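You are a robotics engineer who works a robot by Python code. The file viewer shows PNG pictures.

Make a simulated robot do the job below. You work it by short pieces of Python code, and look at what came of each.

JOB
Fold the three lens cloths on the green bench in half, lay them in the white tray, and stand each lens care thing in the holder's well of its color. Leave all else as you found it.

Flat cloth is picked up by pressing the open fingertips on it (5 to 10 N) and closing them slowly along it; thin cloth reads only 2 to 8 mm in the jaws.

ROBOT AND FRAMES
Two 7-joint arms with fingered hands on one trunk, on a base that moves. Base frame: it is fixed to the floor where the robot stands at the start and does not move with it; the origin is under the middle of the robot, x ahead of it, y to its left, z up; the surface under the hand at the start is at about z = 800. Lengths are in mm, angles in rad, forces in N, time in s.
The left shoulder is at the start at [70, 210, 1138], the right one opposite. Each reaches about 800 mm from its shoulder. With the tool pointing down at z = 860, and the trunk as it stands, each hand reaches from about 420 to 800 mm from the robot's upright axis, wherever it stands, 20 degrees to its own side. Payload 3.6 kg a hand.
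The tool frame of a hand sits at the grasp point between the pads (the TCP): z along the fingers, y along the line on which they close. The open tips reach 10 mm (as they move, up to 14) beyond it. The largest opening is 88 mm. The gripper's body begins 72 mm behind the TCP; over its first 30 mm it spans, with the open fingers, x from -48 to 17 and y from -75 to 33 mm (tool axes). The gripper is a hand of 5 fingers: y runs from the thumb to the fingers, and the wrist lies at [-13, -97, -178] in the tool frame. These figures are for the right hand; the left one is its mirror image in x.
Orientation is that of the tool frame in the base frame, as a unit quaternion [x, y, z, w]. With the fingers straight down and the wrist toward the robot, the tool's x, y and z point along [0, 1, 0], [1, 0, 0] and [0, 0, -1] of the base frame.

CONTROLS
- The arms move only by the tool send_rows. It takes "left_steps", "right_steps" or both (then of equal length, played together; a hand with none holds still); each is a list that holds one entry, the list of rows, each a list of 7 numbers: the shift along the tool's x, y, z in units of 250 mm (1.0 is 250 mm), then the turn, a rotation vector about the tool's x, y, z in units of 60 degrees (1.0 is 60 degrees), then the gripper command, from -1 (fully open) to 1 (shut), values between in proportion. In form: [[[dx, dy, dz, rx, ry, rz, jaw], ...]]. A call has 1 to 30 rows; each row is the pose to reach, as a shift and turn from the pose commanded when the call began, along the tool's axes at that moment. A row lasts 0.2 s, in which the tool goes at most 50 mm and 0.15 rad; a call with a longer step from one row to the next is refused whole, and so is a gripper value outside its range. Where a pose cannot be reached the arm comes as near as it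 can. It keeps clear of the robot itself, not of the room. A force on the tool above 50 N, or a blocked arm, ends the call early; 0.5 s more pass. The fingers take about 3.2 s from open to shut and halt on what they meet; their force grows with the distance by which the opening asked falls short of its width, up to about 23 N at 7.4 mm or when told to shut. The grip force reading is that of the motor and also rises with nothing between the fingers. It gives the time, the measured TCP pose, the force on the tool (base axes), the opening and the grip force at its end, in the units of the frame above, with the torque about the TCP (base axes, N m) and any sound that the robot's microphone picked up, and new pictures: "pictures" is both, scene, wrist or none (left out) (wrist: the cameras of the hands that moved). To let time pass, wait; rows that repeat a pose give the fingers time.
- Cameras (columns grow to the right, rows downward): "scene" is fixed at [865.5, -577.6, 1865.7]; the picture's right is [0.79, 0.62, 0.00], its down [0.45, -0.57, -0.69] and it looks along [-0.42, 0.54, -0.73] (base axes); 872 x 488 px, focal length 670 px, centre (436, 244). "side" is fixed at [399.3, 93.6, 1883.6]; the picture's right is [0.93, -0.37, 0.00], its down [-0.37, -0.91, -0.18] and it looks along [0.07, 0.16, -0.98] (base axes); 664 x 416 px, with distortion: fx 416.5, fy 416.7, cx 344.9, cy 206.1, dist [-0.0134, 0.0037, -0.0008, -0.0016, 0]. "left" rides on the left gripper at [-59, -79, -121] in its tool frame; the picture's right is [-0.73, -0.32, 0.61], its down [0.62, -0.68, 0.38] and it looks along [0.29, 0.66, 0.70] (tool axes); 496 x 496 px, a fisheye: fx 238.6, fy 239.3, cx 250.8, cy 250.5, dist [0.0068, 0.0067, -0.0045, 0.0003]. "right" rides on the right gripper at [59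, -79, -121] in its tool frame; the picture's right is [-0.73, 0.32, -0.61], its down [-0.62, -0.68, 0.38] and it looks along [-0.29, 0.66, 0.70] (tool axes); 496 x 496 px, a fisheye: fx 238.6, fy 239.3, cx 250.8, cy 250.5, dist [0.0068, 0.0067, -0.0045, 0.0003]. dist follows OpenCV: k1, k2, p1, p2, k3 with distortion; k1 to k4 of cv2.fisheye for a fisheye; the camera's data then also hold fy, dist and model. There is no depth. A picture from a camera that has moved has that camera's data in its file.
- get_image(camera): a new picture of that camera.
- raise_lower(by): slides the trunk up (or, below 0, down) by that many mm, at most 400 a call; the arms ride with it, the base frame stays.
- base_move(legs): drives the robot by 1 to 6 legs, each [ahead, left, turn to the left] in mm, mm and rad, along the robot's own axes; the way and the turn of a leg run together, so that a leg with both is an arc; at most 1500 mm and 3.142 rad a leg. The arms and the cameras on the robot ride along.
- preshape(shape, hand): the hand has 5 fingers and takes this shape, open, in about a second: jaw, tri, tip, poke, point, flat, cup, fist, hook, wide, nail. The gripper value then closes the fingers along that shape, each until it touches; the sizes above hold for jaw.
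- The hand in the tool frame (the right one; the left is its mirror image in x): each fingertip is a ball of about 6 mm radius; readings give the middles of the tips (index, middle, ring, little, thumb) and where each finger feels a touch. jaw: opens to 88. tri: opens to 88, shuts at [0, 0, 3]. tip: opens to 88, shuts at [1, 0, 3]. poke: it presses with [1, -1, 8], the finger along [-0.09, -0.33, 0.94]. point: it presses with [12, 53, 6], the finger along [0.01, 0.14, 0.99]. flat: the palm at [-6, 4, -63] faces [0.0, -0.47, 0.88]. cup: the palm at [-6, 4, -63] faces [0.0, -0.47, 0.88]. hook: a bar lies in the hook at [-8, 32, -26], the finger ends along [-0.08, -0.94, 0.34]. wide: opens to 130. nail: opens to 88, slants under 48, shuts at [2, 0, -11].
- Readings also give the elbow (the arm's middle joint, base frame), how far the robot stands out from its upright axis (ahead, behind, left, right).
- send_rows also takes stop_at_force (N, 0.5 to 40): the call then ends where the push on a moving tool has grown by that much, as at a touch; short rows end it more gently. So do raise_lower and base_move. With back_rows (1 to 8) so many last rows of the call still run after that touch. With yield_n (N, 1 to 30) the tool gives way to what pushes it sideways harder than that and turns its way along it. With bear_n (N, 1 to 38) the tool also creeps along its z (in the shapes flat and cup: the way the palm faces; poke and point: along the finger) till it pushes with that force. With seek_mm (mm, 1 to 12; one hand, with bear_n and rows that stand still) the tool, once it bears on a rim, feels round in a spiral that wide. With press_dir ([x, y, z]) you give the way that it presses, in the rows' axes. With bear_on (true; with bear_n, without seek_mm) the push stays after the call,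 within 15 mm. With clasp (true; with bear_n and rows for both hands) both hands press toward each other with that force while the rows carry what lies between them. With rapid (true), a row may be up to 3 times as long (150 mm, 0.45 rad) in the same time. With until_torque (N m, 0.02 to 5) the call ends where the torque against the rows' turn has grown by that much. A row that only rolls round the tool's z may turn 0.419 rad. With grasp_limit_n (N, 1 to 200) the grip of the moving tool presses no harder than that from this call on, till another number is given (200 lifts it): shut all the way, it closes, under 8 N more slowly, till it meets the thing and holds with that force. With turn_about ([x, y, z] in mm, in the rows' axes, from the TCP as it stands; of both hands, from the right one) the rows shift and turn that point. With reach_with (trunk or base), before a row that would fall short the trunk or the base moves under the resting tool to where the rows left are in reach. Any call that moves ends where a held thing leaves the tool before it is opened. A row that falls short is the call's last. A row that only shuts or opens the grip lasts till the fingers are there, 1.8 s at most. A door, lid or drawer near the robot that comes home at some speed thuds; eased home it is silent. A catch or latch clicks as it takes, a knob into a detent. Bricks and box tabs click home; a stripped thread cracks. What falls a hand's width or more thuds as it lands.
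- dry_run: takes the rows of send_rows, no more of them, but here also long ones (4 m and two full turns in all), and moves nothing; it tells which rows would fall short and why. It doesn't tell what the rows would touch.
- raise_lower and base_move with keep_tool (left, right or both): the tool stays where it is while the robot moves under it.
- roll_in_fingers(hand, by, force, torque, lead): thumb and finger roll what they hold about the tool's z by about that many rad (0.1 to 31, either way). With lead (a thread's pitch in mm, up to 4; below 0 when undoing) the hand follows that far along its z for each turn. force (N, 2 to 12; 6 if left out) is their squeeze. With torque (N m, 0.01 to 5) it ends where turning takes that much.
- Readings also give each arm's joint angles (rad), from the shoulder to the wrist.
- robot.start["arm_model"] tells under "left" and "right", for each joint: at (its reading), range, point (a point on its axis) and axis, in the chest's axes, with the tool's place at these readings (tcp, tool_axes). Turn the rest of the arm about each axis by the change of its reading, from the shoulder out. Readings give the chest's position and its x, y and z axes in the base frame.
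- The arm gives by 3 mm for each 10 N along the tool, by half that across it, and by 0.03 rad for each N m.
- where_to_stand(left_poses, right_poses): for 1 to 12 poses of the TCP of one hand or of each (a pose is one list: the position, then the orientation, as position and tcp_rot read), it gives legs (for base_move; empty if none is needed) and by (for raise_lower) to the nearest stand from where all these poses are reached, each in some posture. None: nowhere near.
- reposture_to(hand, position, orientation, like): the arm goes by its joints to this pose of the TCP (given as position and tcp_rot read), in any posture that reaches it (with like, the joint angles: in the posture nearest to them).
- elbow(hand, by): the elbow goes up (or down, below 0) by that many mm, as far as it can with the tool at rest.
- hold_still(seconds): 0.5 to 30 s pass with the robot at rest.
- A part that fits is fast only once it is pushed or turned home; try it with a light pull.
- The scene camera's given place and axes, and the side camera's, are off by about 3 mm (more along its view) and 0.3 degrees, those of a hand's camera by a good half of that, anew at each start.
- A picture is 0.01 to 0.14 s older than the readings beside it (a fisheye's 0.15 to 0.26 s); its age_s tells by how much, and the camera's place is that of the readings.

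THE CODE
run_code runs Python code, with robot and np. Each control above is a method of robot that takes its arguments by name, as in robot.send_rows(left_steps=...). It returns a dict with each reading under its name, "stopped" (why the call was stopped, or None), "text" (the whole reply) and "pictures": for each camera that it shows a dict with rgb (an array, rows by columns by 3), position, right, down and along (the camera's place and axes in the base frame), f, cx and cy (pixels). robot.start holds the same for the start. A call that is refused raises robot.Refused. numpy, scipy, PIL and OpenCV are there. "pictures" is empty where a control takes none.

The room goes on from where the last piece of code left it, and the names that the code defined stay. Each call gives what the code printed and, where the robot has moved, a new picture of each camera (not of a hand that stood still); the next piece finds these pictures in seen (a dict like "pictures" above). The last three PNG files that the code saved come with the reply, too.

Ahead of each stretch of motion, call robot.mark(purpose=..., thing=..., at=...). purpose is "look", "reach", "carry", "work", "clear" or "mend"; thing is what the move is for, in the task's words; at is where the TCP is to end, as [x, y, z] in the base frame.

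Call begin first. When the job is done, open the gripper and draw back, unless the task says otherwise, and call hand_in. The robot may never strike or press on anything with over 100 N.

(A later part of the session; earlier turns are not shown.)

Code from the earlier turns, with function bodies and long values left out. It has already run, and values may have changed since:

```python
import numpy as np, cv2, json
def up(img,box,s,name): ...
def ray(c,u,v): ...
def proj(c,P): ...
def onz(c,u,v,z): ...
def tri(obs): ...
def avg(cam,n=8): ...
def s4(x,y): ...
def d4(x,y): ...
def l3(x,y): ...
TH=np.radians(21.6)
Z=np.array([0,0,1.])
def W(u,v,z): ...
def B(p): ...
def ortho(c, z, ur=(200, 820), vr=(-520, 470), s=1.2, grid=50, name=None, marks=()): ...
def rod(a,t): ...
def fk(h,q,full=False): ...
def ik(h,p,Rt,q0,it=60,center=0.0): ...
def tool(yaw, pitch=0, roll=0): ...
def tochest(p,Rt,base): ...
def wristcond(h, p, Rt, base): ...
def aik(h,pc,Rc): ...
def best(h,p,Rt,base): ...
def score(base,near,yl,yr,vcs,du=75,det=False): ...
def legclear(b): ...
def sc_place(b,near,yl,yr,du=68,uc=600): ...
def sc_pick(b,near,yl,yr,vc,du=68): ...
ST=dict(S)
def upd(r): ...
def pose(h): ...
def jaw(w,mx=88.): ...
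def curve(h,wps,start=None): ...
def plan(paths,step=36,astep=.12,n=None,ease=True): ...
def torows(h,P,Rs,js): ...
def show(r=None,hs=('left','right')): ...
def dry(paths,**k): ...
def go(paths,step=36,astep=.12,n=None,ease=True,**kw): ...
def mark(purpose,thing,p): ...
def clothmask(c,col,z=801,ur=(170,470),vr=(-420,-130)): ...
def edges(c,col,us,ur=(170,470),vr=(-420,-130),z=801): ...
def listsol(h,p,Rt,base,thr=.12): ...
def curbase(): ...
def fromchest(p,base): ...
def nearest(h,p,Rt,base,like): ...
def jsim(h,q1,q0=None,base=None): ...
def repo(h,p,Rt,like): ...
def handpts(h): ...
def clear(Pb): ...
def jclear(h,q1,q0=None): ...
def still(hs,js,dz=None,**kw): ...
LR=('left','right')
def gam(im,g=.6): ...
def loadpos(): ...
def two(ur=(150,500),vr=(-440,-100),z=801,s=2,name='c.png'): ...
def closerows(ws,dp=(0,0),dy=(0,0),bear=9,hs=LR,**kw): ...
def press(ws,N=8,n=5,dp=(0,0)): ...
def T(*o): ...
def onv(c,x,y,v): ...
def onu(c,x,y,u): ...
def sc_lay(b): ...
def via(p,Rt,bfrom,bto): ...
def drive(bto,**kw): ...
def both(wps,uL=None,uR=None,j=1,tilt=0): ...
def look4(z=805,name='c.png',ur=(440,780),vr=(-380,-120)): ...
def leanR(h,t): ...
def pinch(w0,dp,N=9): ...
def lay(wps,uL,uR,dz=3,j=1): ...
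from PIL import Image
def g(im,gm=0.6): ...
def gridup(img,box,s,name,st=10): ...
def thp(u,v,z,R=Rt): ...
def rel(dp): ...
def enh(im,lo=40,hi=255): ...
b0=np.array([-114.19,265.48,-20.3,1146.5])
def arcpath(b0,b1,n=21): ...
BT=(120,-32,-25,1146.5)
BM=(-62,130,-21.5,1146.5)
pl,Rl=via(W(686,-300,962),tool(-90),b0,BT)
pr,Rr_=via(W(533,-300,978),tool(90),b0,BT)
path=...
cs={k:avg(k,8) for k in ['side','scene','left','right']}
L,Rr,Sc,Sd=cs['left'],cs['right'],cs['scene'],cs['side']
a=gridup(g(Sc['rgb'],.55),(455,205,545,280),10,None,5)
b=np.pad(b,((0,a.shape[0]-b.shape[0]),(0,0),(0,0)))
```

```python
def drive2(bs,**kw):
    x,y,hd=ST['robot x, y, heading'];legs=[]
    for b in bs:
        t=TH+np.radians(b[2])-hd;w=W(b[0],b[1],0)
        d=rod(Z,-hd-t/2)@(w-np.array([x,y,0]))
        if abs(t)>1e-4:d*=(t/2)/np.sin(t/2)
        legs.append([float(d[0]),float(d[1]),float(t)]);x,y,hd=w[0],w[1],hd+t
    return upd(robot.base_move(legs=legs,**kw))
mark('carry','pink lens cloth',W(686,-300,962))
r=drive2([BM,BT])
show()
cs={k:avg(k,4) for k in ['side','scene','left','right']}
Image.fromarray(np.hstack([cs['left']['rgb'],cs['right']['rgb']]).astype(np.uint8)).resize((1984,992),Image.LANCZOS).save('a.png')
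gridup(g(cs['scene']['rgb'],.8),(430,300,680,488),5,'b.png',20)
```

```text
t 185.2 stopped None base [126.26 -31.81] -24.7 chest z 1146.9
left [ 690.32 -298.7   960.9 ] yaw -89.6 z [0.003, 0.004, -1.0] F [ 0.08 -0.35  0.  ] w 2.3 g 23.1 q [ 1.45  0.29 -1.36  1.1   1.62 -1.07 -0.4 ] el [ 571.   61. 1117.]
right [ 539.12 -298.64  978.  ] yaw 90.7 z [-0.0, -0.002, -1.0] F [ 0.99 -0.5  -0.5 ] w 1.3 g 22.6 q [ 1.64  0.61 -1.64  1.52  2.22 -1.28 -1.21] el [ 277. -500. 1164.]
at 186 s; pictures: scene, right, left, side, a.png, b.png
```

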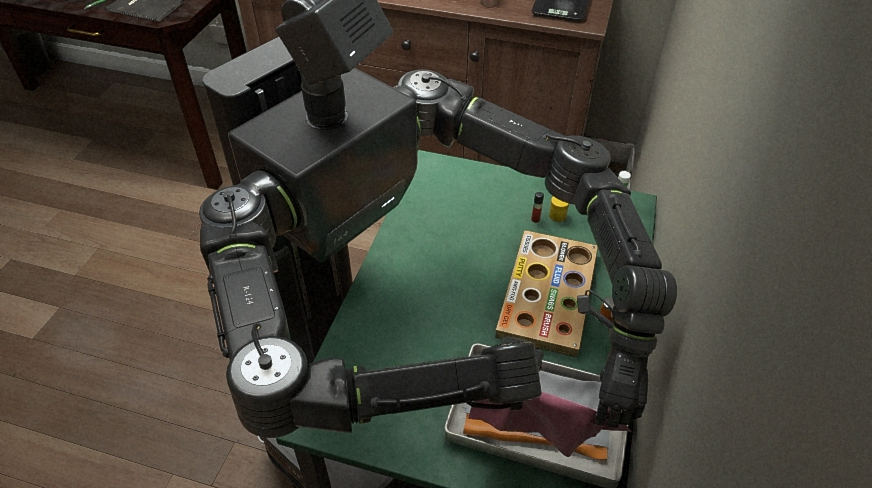

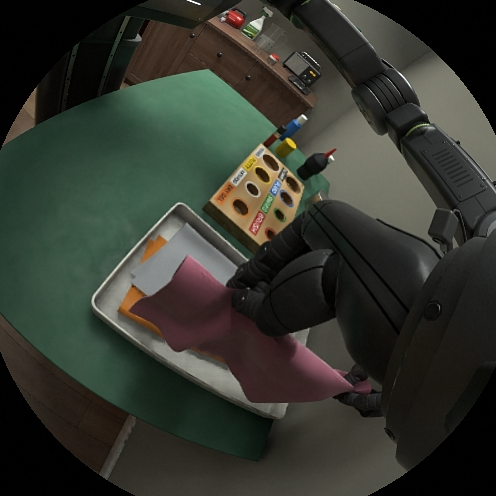

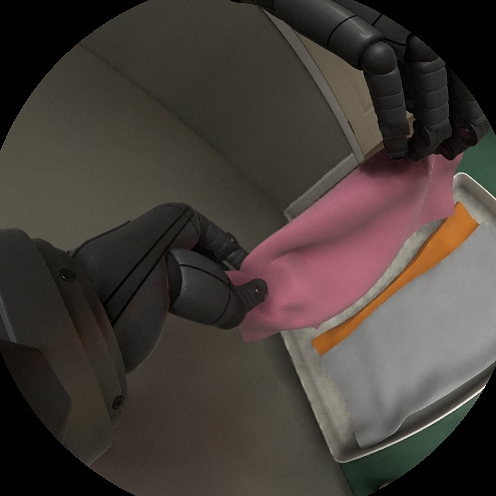

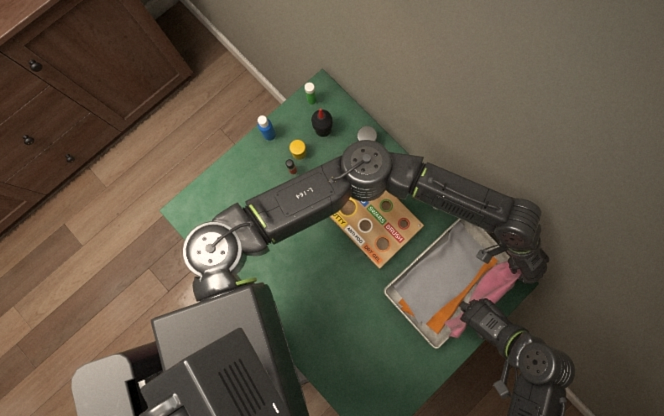

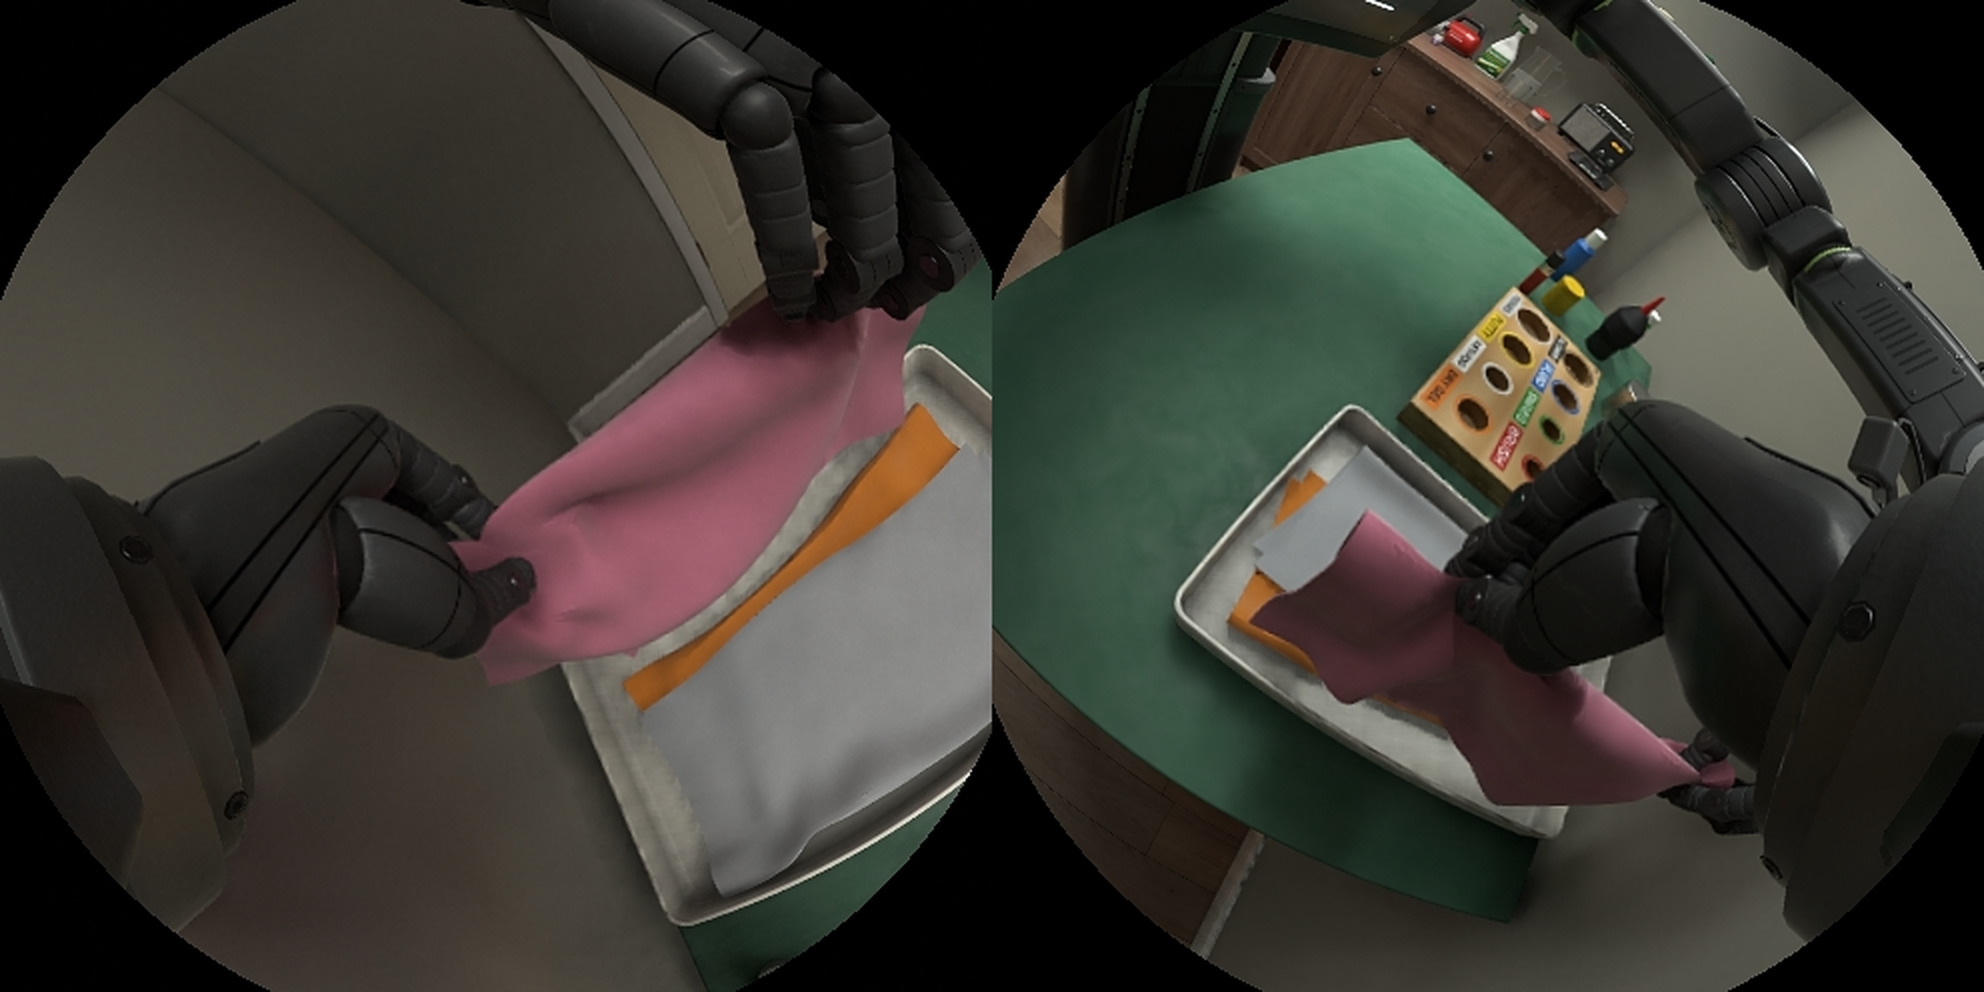

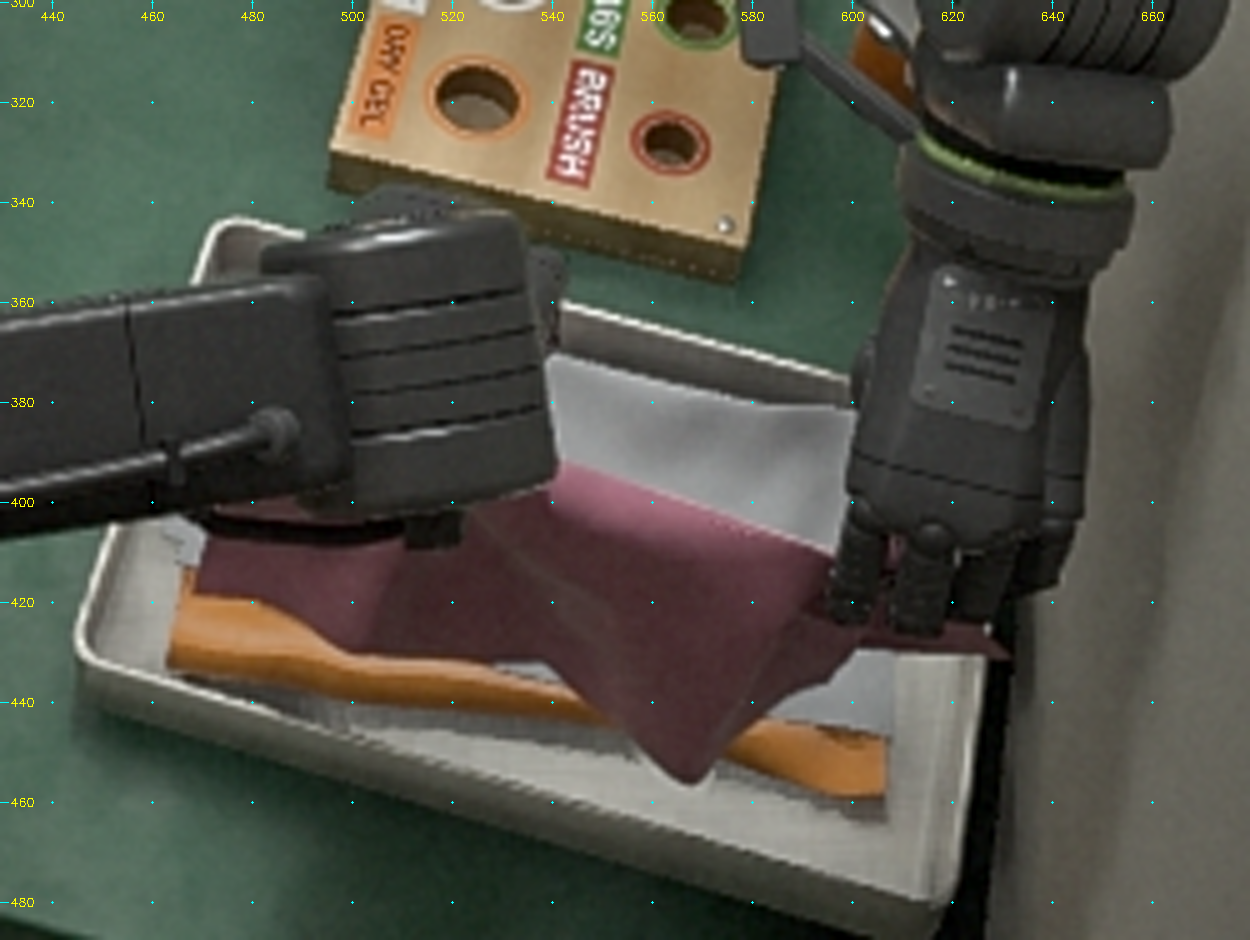

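```python
uL,uR=677,525
def two_(l,r,t=0,j=1): return {'left':(W(uL,*l),leanR('left',t),j),'right':(W(uR,*r),leanR('right',t),j)}
def seq(ws): return {h:[w[h] for w in ws] for h in LR}
path=seq([two_((-303,934),(-303,953)),two_((-300,915),(-292,938)),two_((-294,899),(-276,920))])
mark('carry','pink lens cloth',W(uL,-228,832))
r=go(path,step=10,stop_at_force=8)
show()
cs={k:avg(k,4) for k in ['side','scene','left','right']}
Image.fromarray(np.hstack([g(cs['left']['rgb'],.75),g(cs['right']['rgb'],.75)]).astype(np.uint8)).resize((1984,992),Image.LANCZOS).save('a.png')
gridup(g(cs['scene']['rgb'],.7),(430,330,660,488),5,'b.png',20)
```

```text
t 190.3 stopped None base [126.26 -31.81] -24.7 chest z 1146.7
left [ 677.84 -293.    898.8 ] yaw -90.0 z [0.001, 0.004, -1.0] F [ 0.19 -0.07  0.1 ] w 2.3 g 22.9 q [ 1.35  0.32 -1.4   1.16  1.57 -0.97 -0.4 ] el [ 567.   72. 1085.]
right [ 525.12 -276.42  919.9 ] yaw 90.2 z [-0.002, 0.0, -1.0] F [ 0.32 -1.09  0.5 ] w 1.3 g 22.9 q [ 1.57  0.62 -1.71  1.61  2.16 -1.12 -1.19] el [ 277. -502. 1142.]
at 190 s; pictures: scene, right, left, side, a.png, b.png
```

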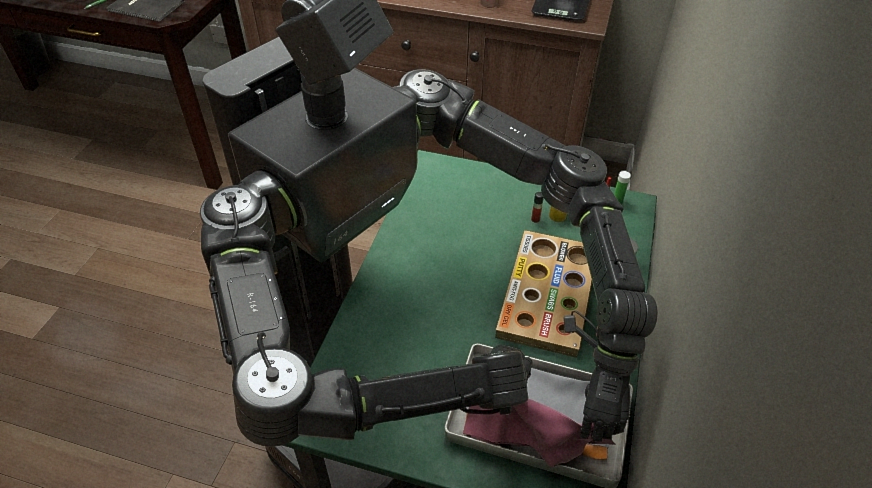

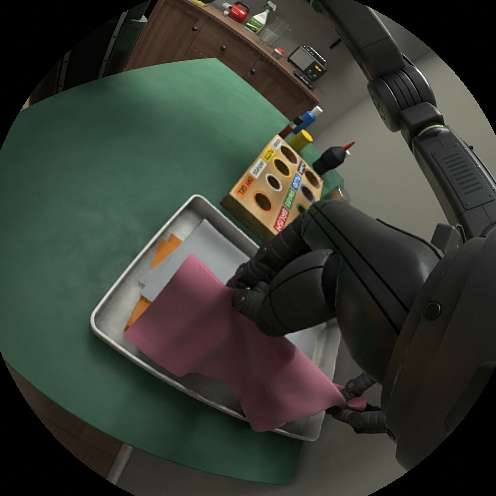

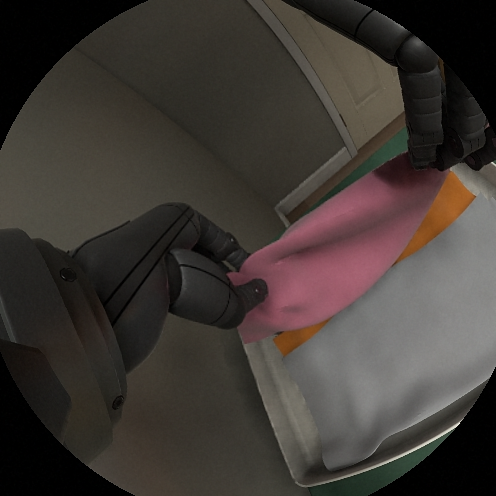

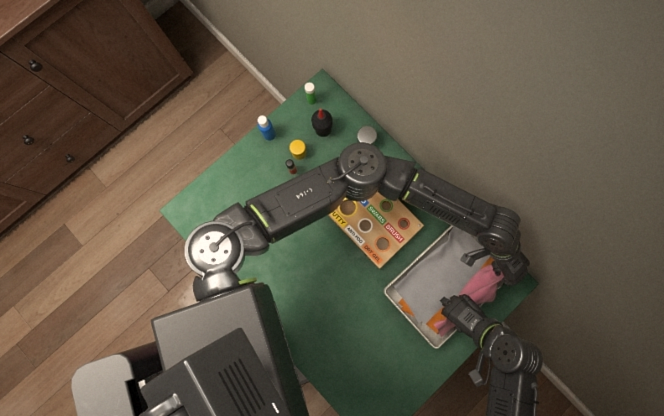

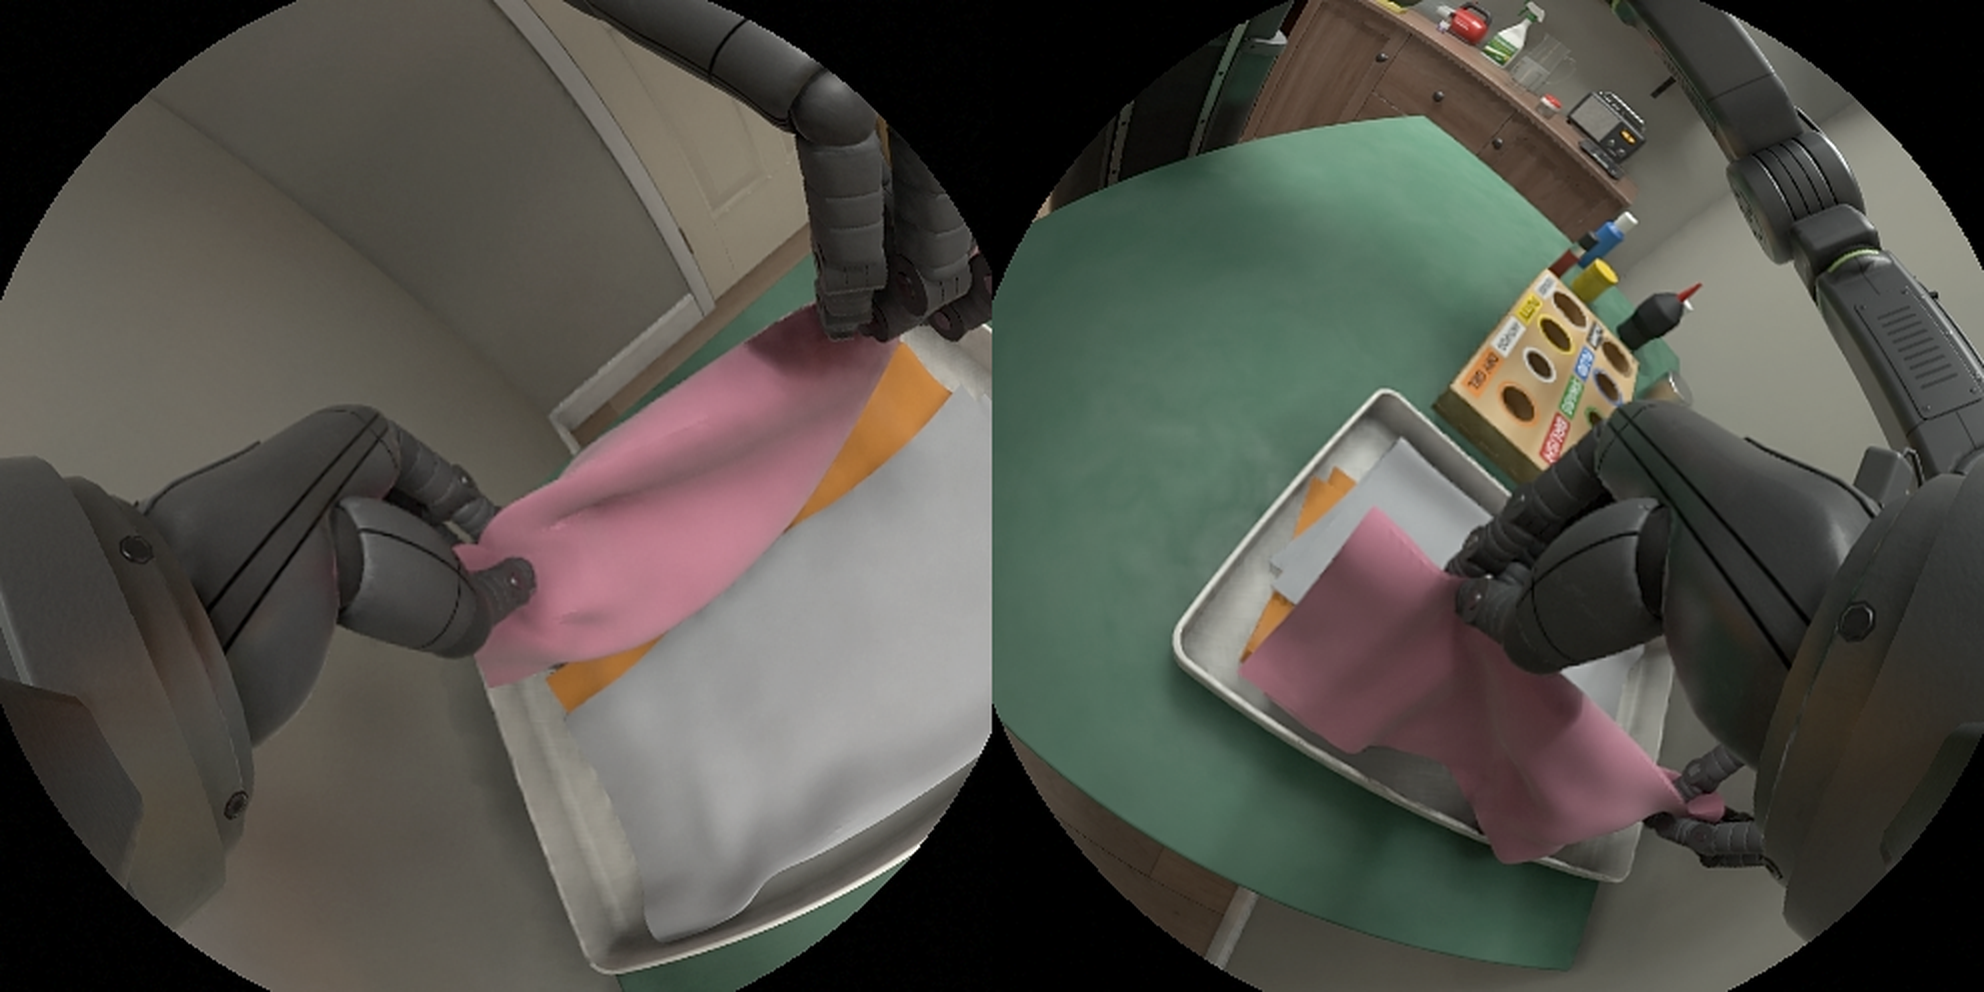

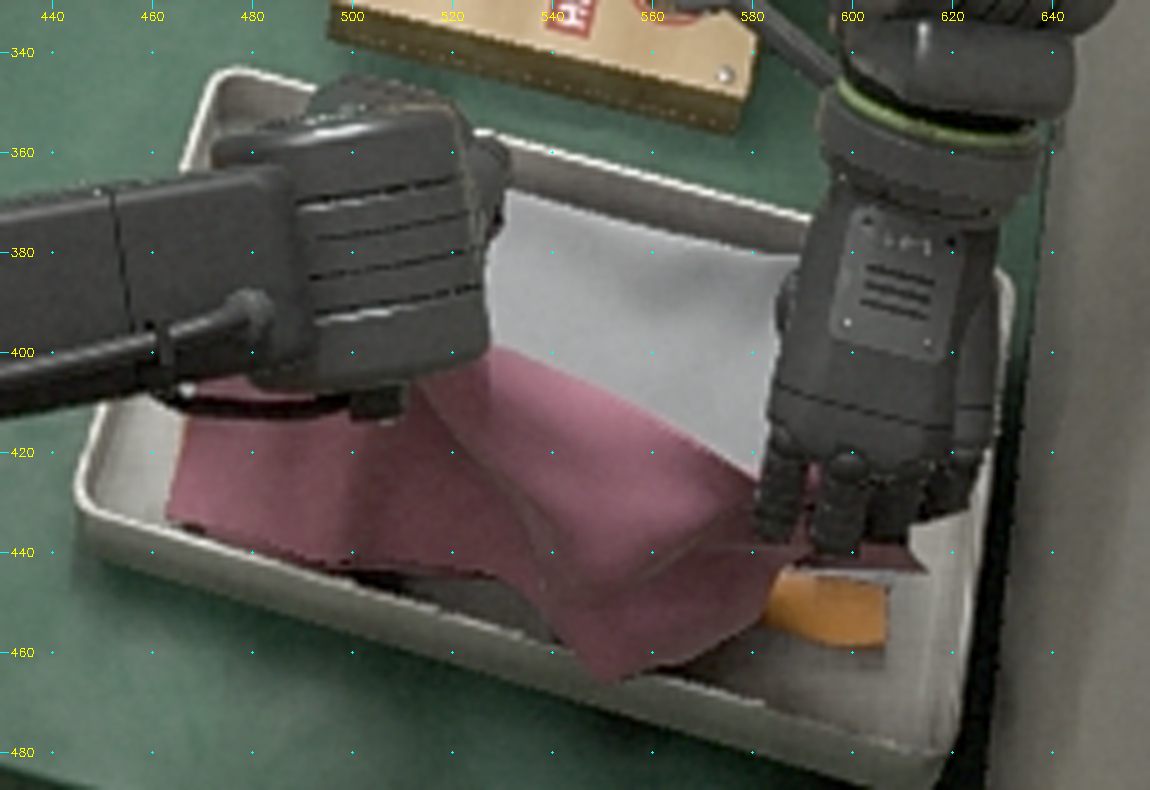

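```python
path=seq([two_((-268,886),(-254,895),0),two_((-246,860),(-235,864),-7),two_((-233,833),(-224,835),-15)])
r=go(path,step=11)
show()
cs={k:avg(k,4) for k in ['side','scene','left','right']}
Image.fromarray(np.hstack([g(cs['left']['rgb'],.75),g(cs['right']['rgb'],.75)]).astype(np.uint8)).resize((1984,992),Image.LANCZOS).save('a.png')
gridup(g(cs['scene']['rgb'],.7),(430,330,660,488),5,'b.png',20)
o=[ortho(cs[k],815,ur=(440,780),vr=(-380,-120),s=1.9) for k in('side','left','right')]
Image.fromarray(np.hstack(o)).save('c.png')
```

```text
t 193.8 stopped None base [126.26 -31.81] -24.7 chest z 1146.7
left [ 676.55 -232.69  832.5 ] yaw -89.8 z [-0.003, -0.262, -0.965] F [ 0.6 -1.2 -0.1] w 2.3 g 22.6 q [ 1.04  0.58 -1.27  1.38  1.65 -0.68 -0.66] el [ 550.  165. 1018.]
right [ 525.47 -224.18  834.5 ] yaw 89.9 z [0.003, -0.259, -0.966] F [ 2.43  0.44 -0.2 ] w 1.0 g 23.3 q [ 1.54  0.39 -1.89  1.64  1.82 -0.97 -0.87] el [ 328. -455. 1129.]
at 194 s; pictures: scene, right, left, side, a.png, b.png, c.png
```

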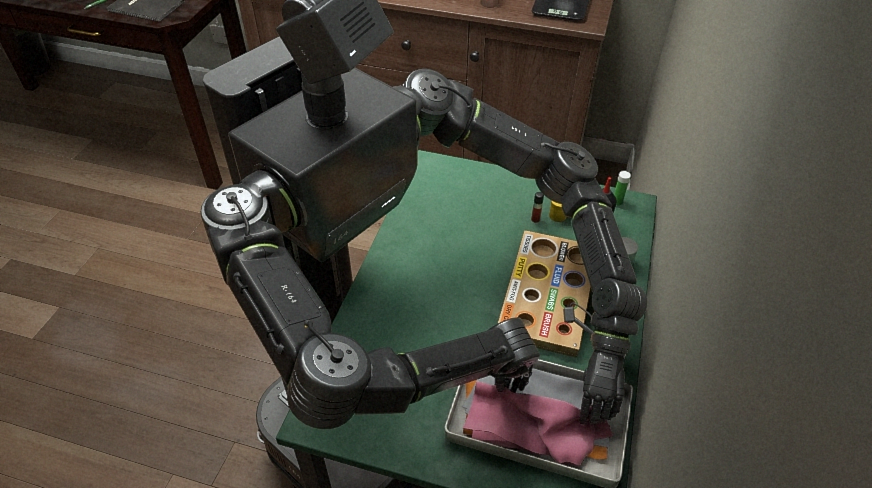

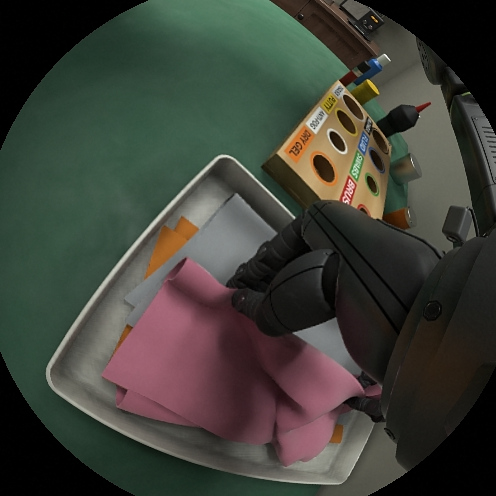

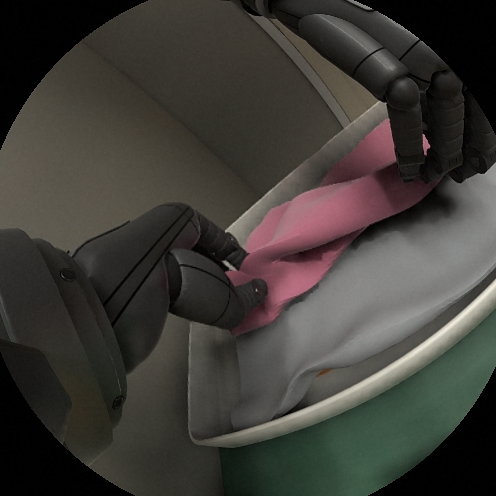

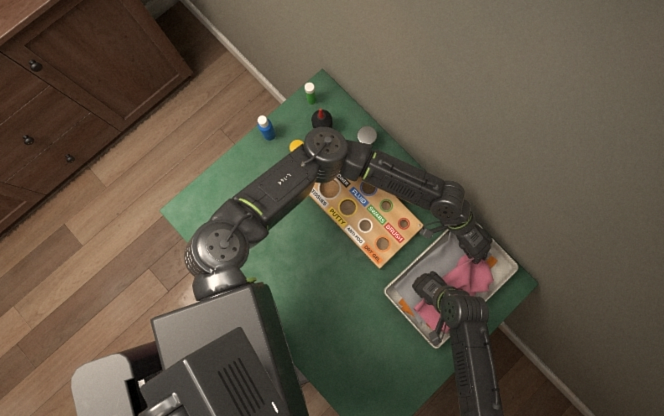

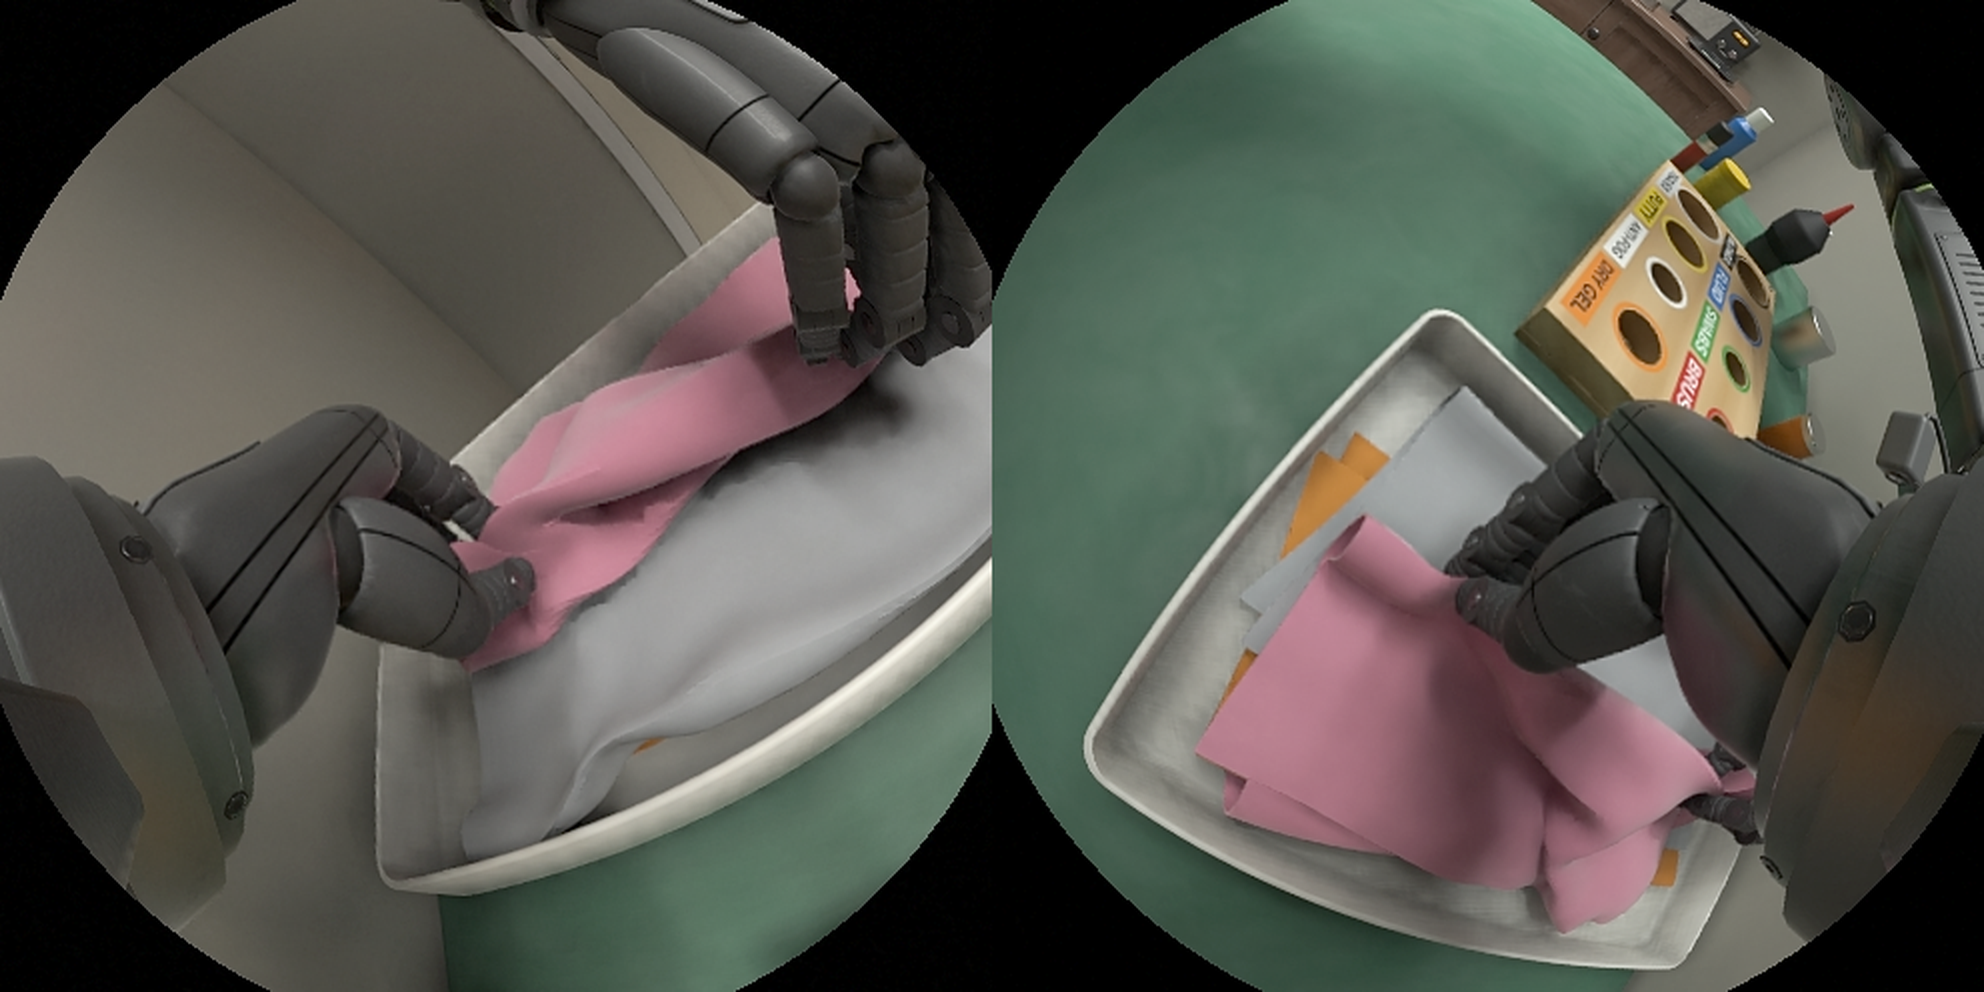

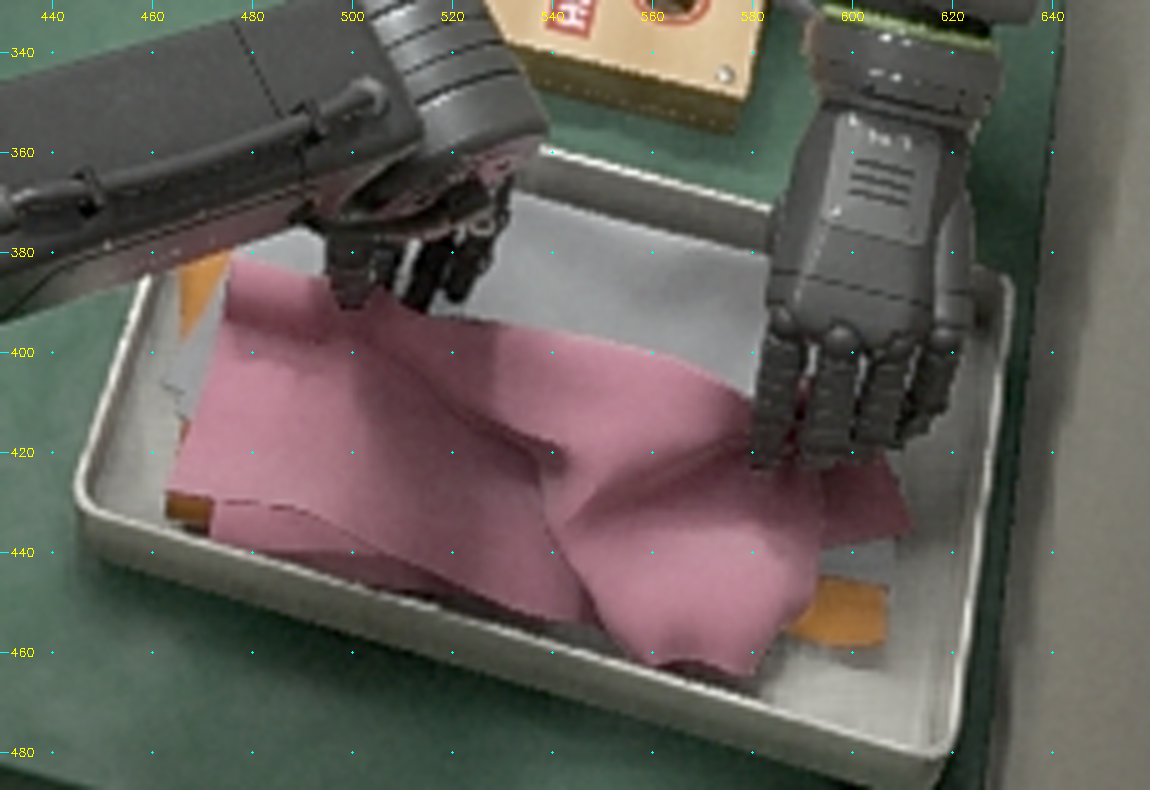

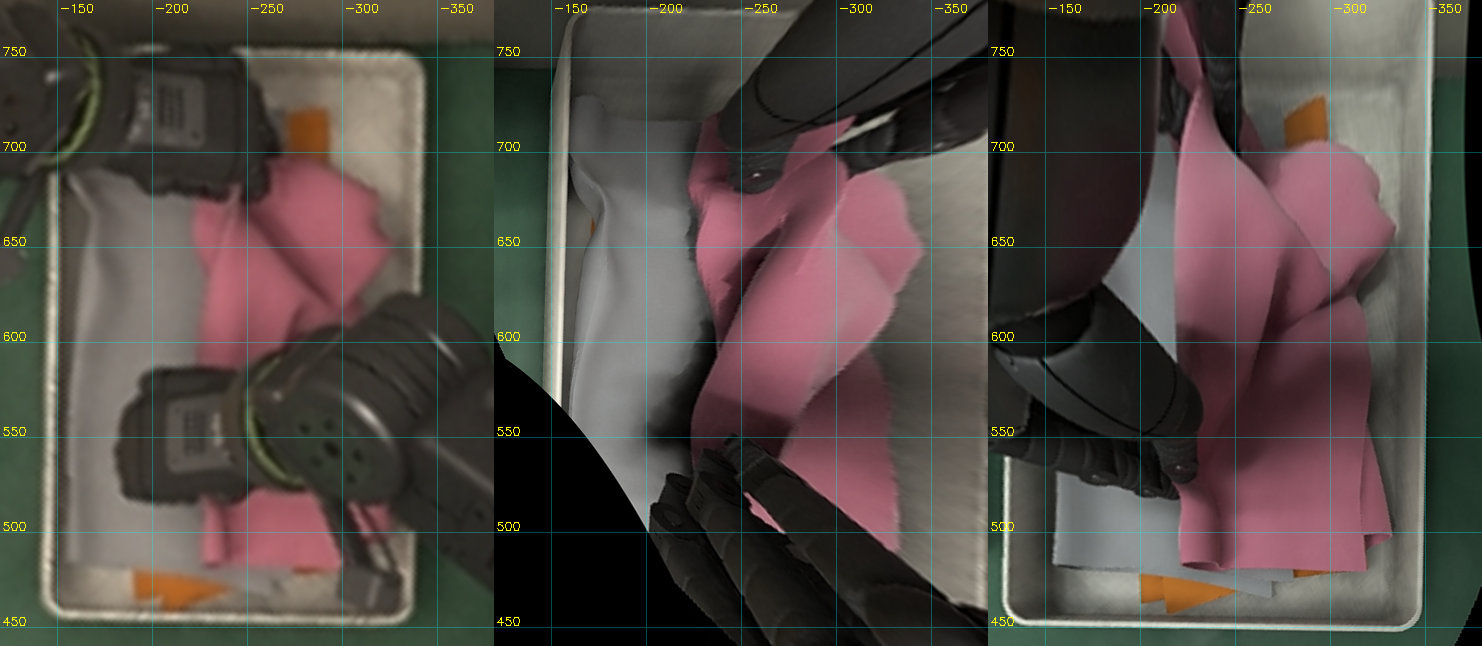

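```python
cs={k:avg(k,10) for k in ['side','scene','left','right']}
L,Rr,Sc,Sd=cs['left'],cs['right'],cs['scene'],cs['side']
gridup(g(Rr['rgb'],.7),(90,240,390,480),5,'a.png',20)
gridup(g(Rr['rgb'],.7),(95,360,175,430),12,'b.png',10)
gridup(g(Sc['rgb'],.6),(450,370,630,480),9,'c.png',10)
```

```text
at 194 s; pictures: a.png, b.png, c.png
```

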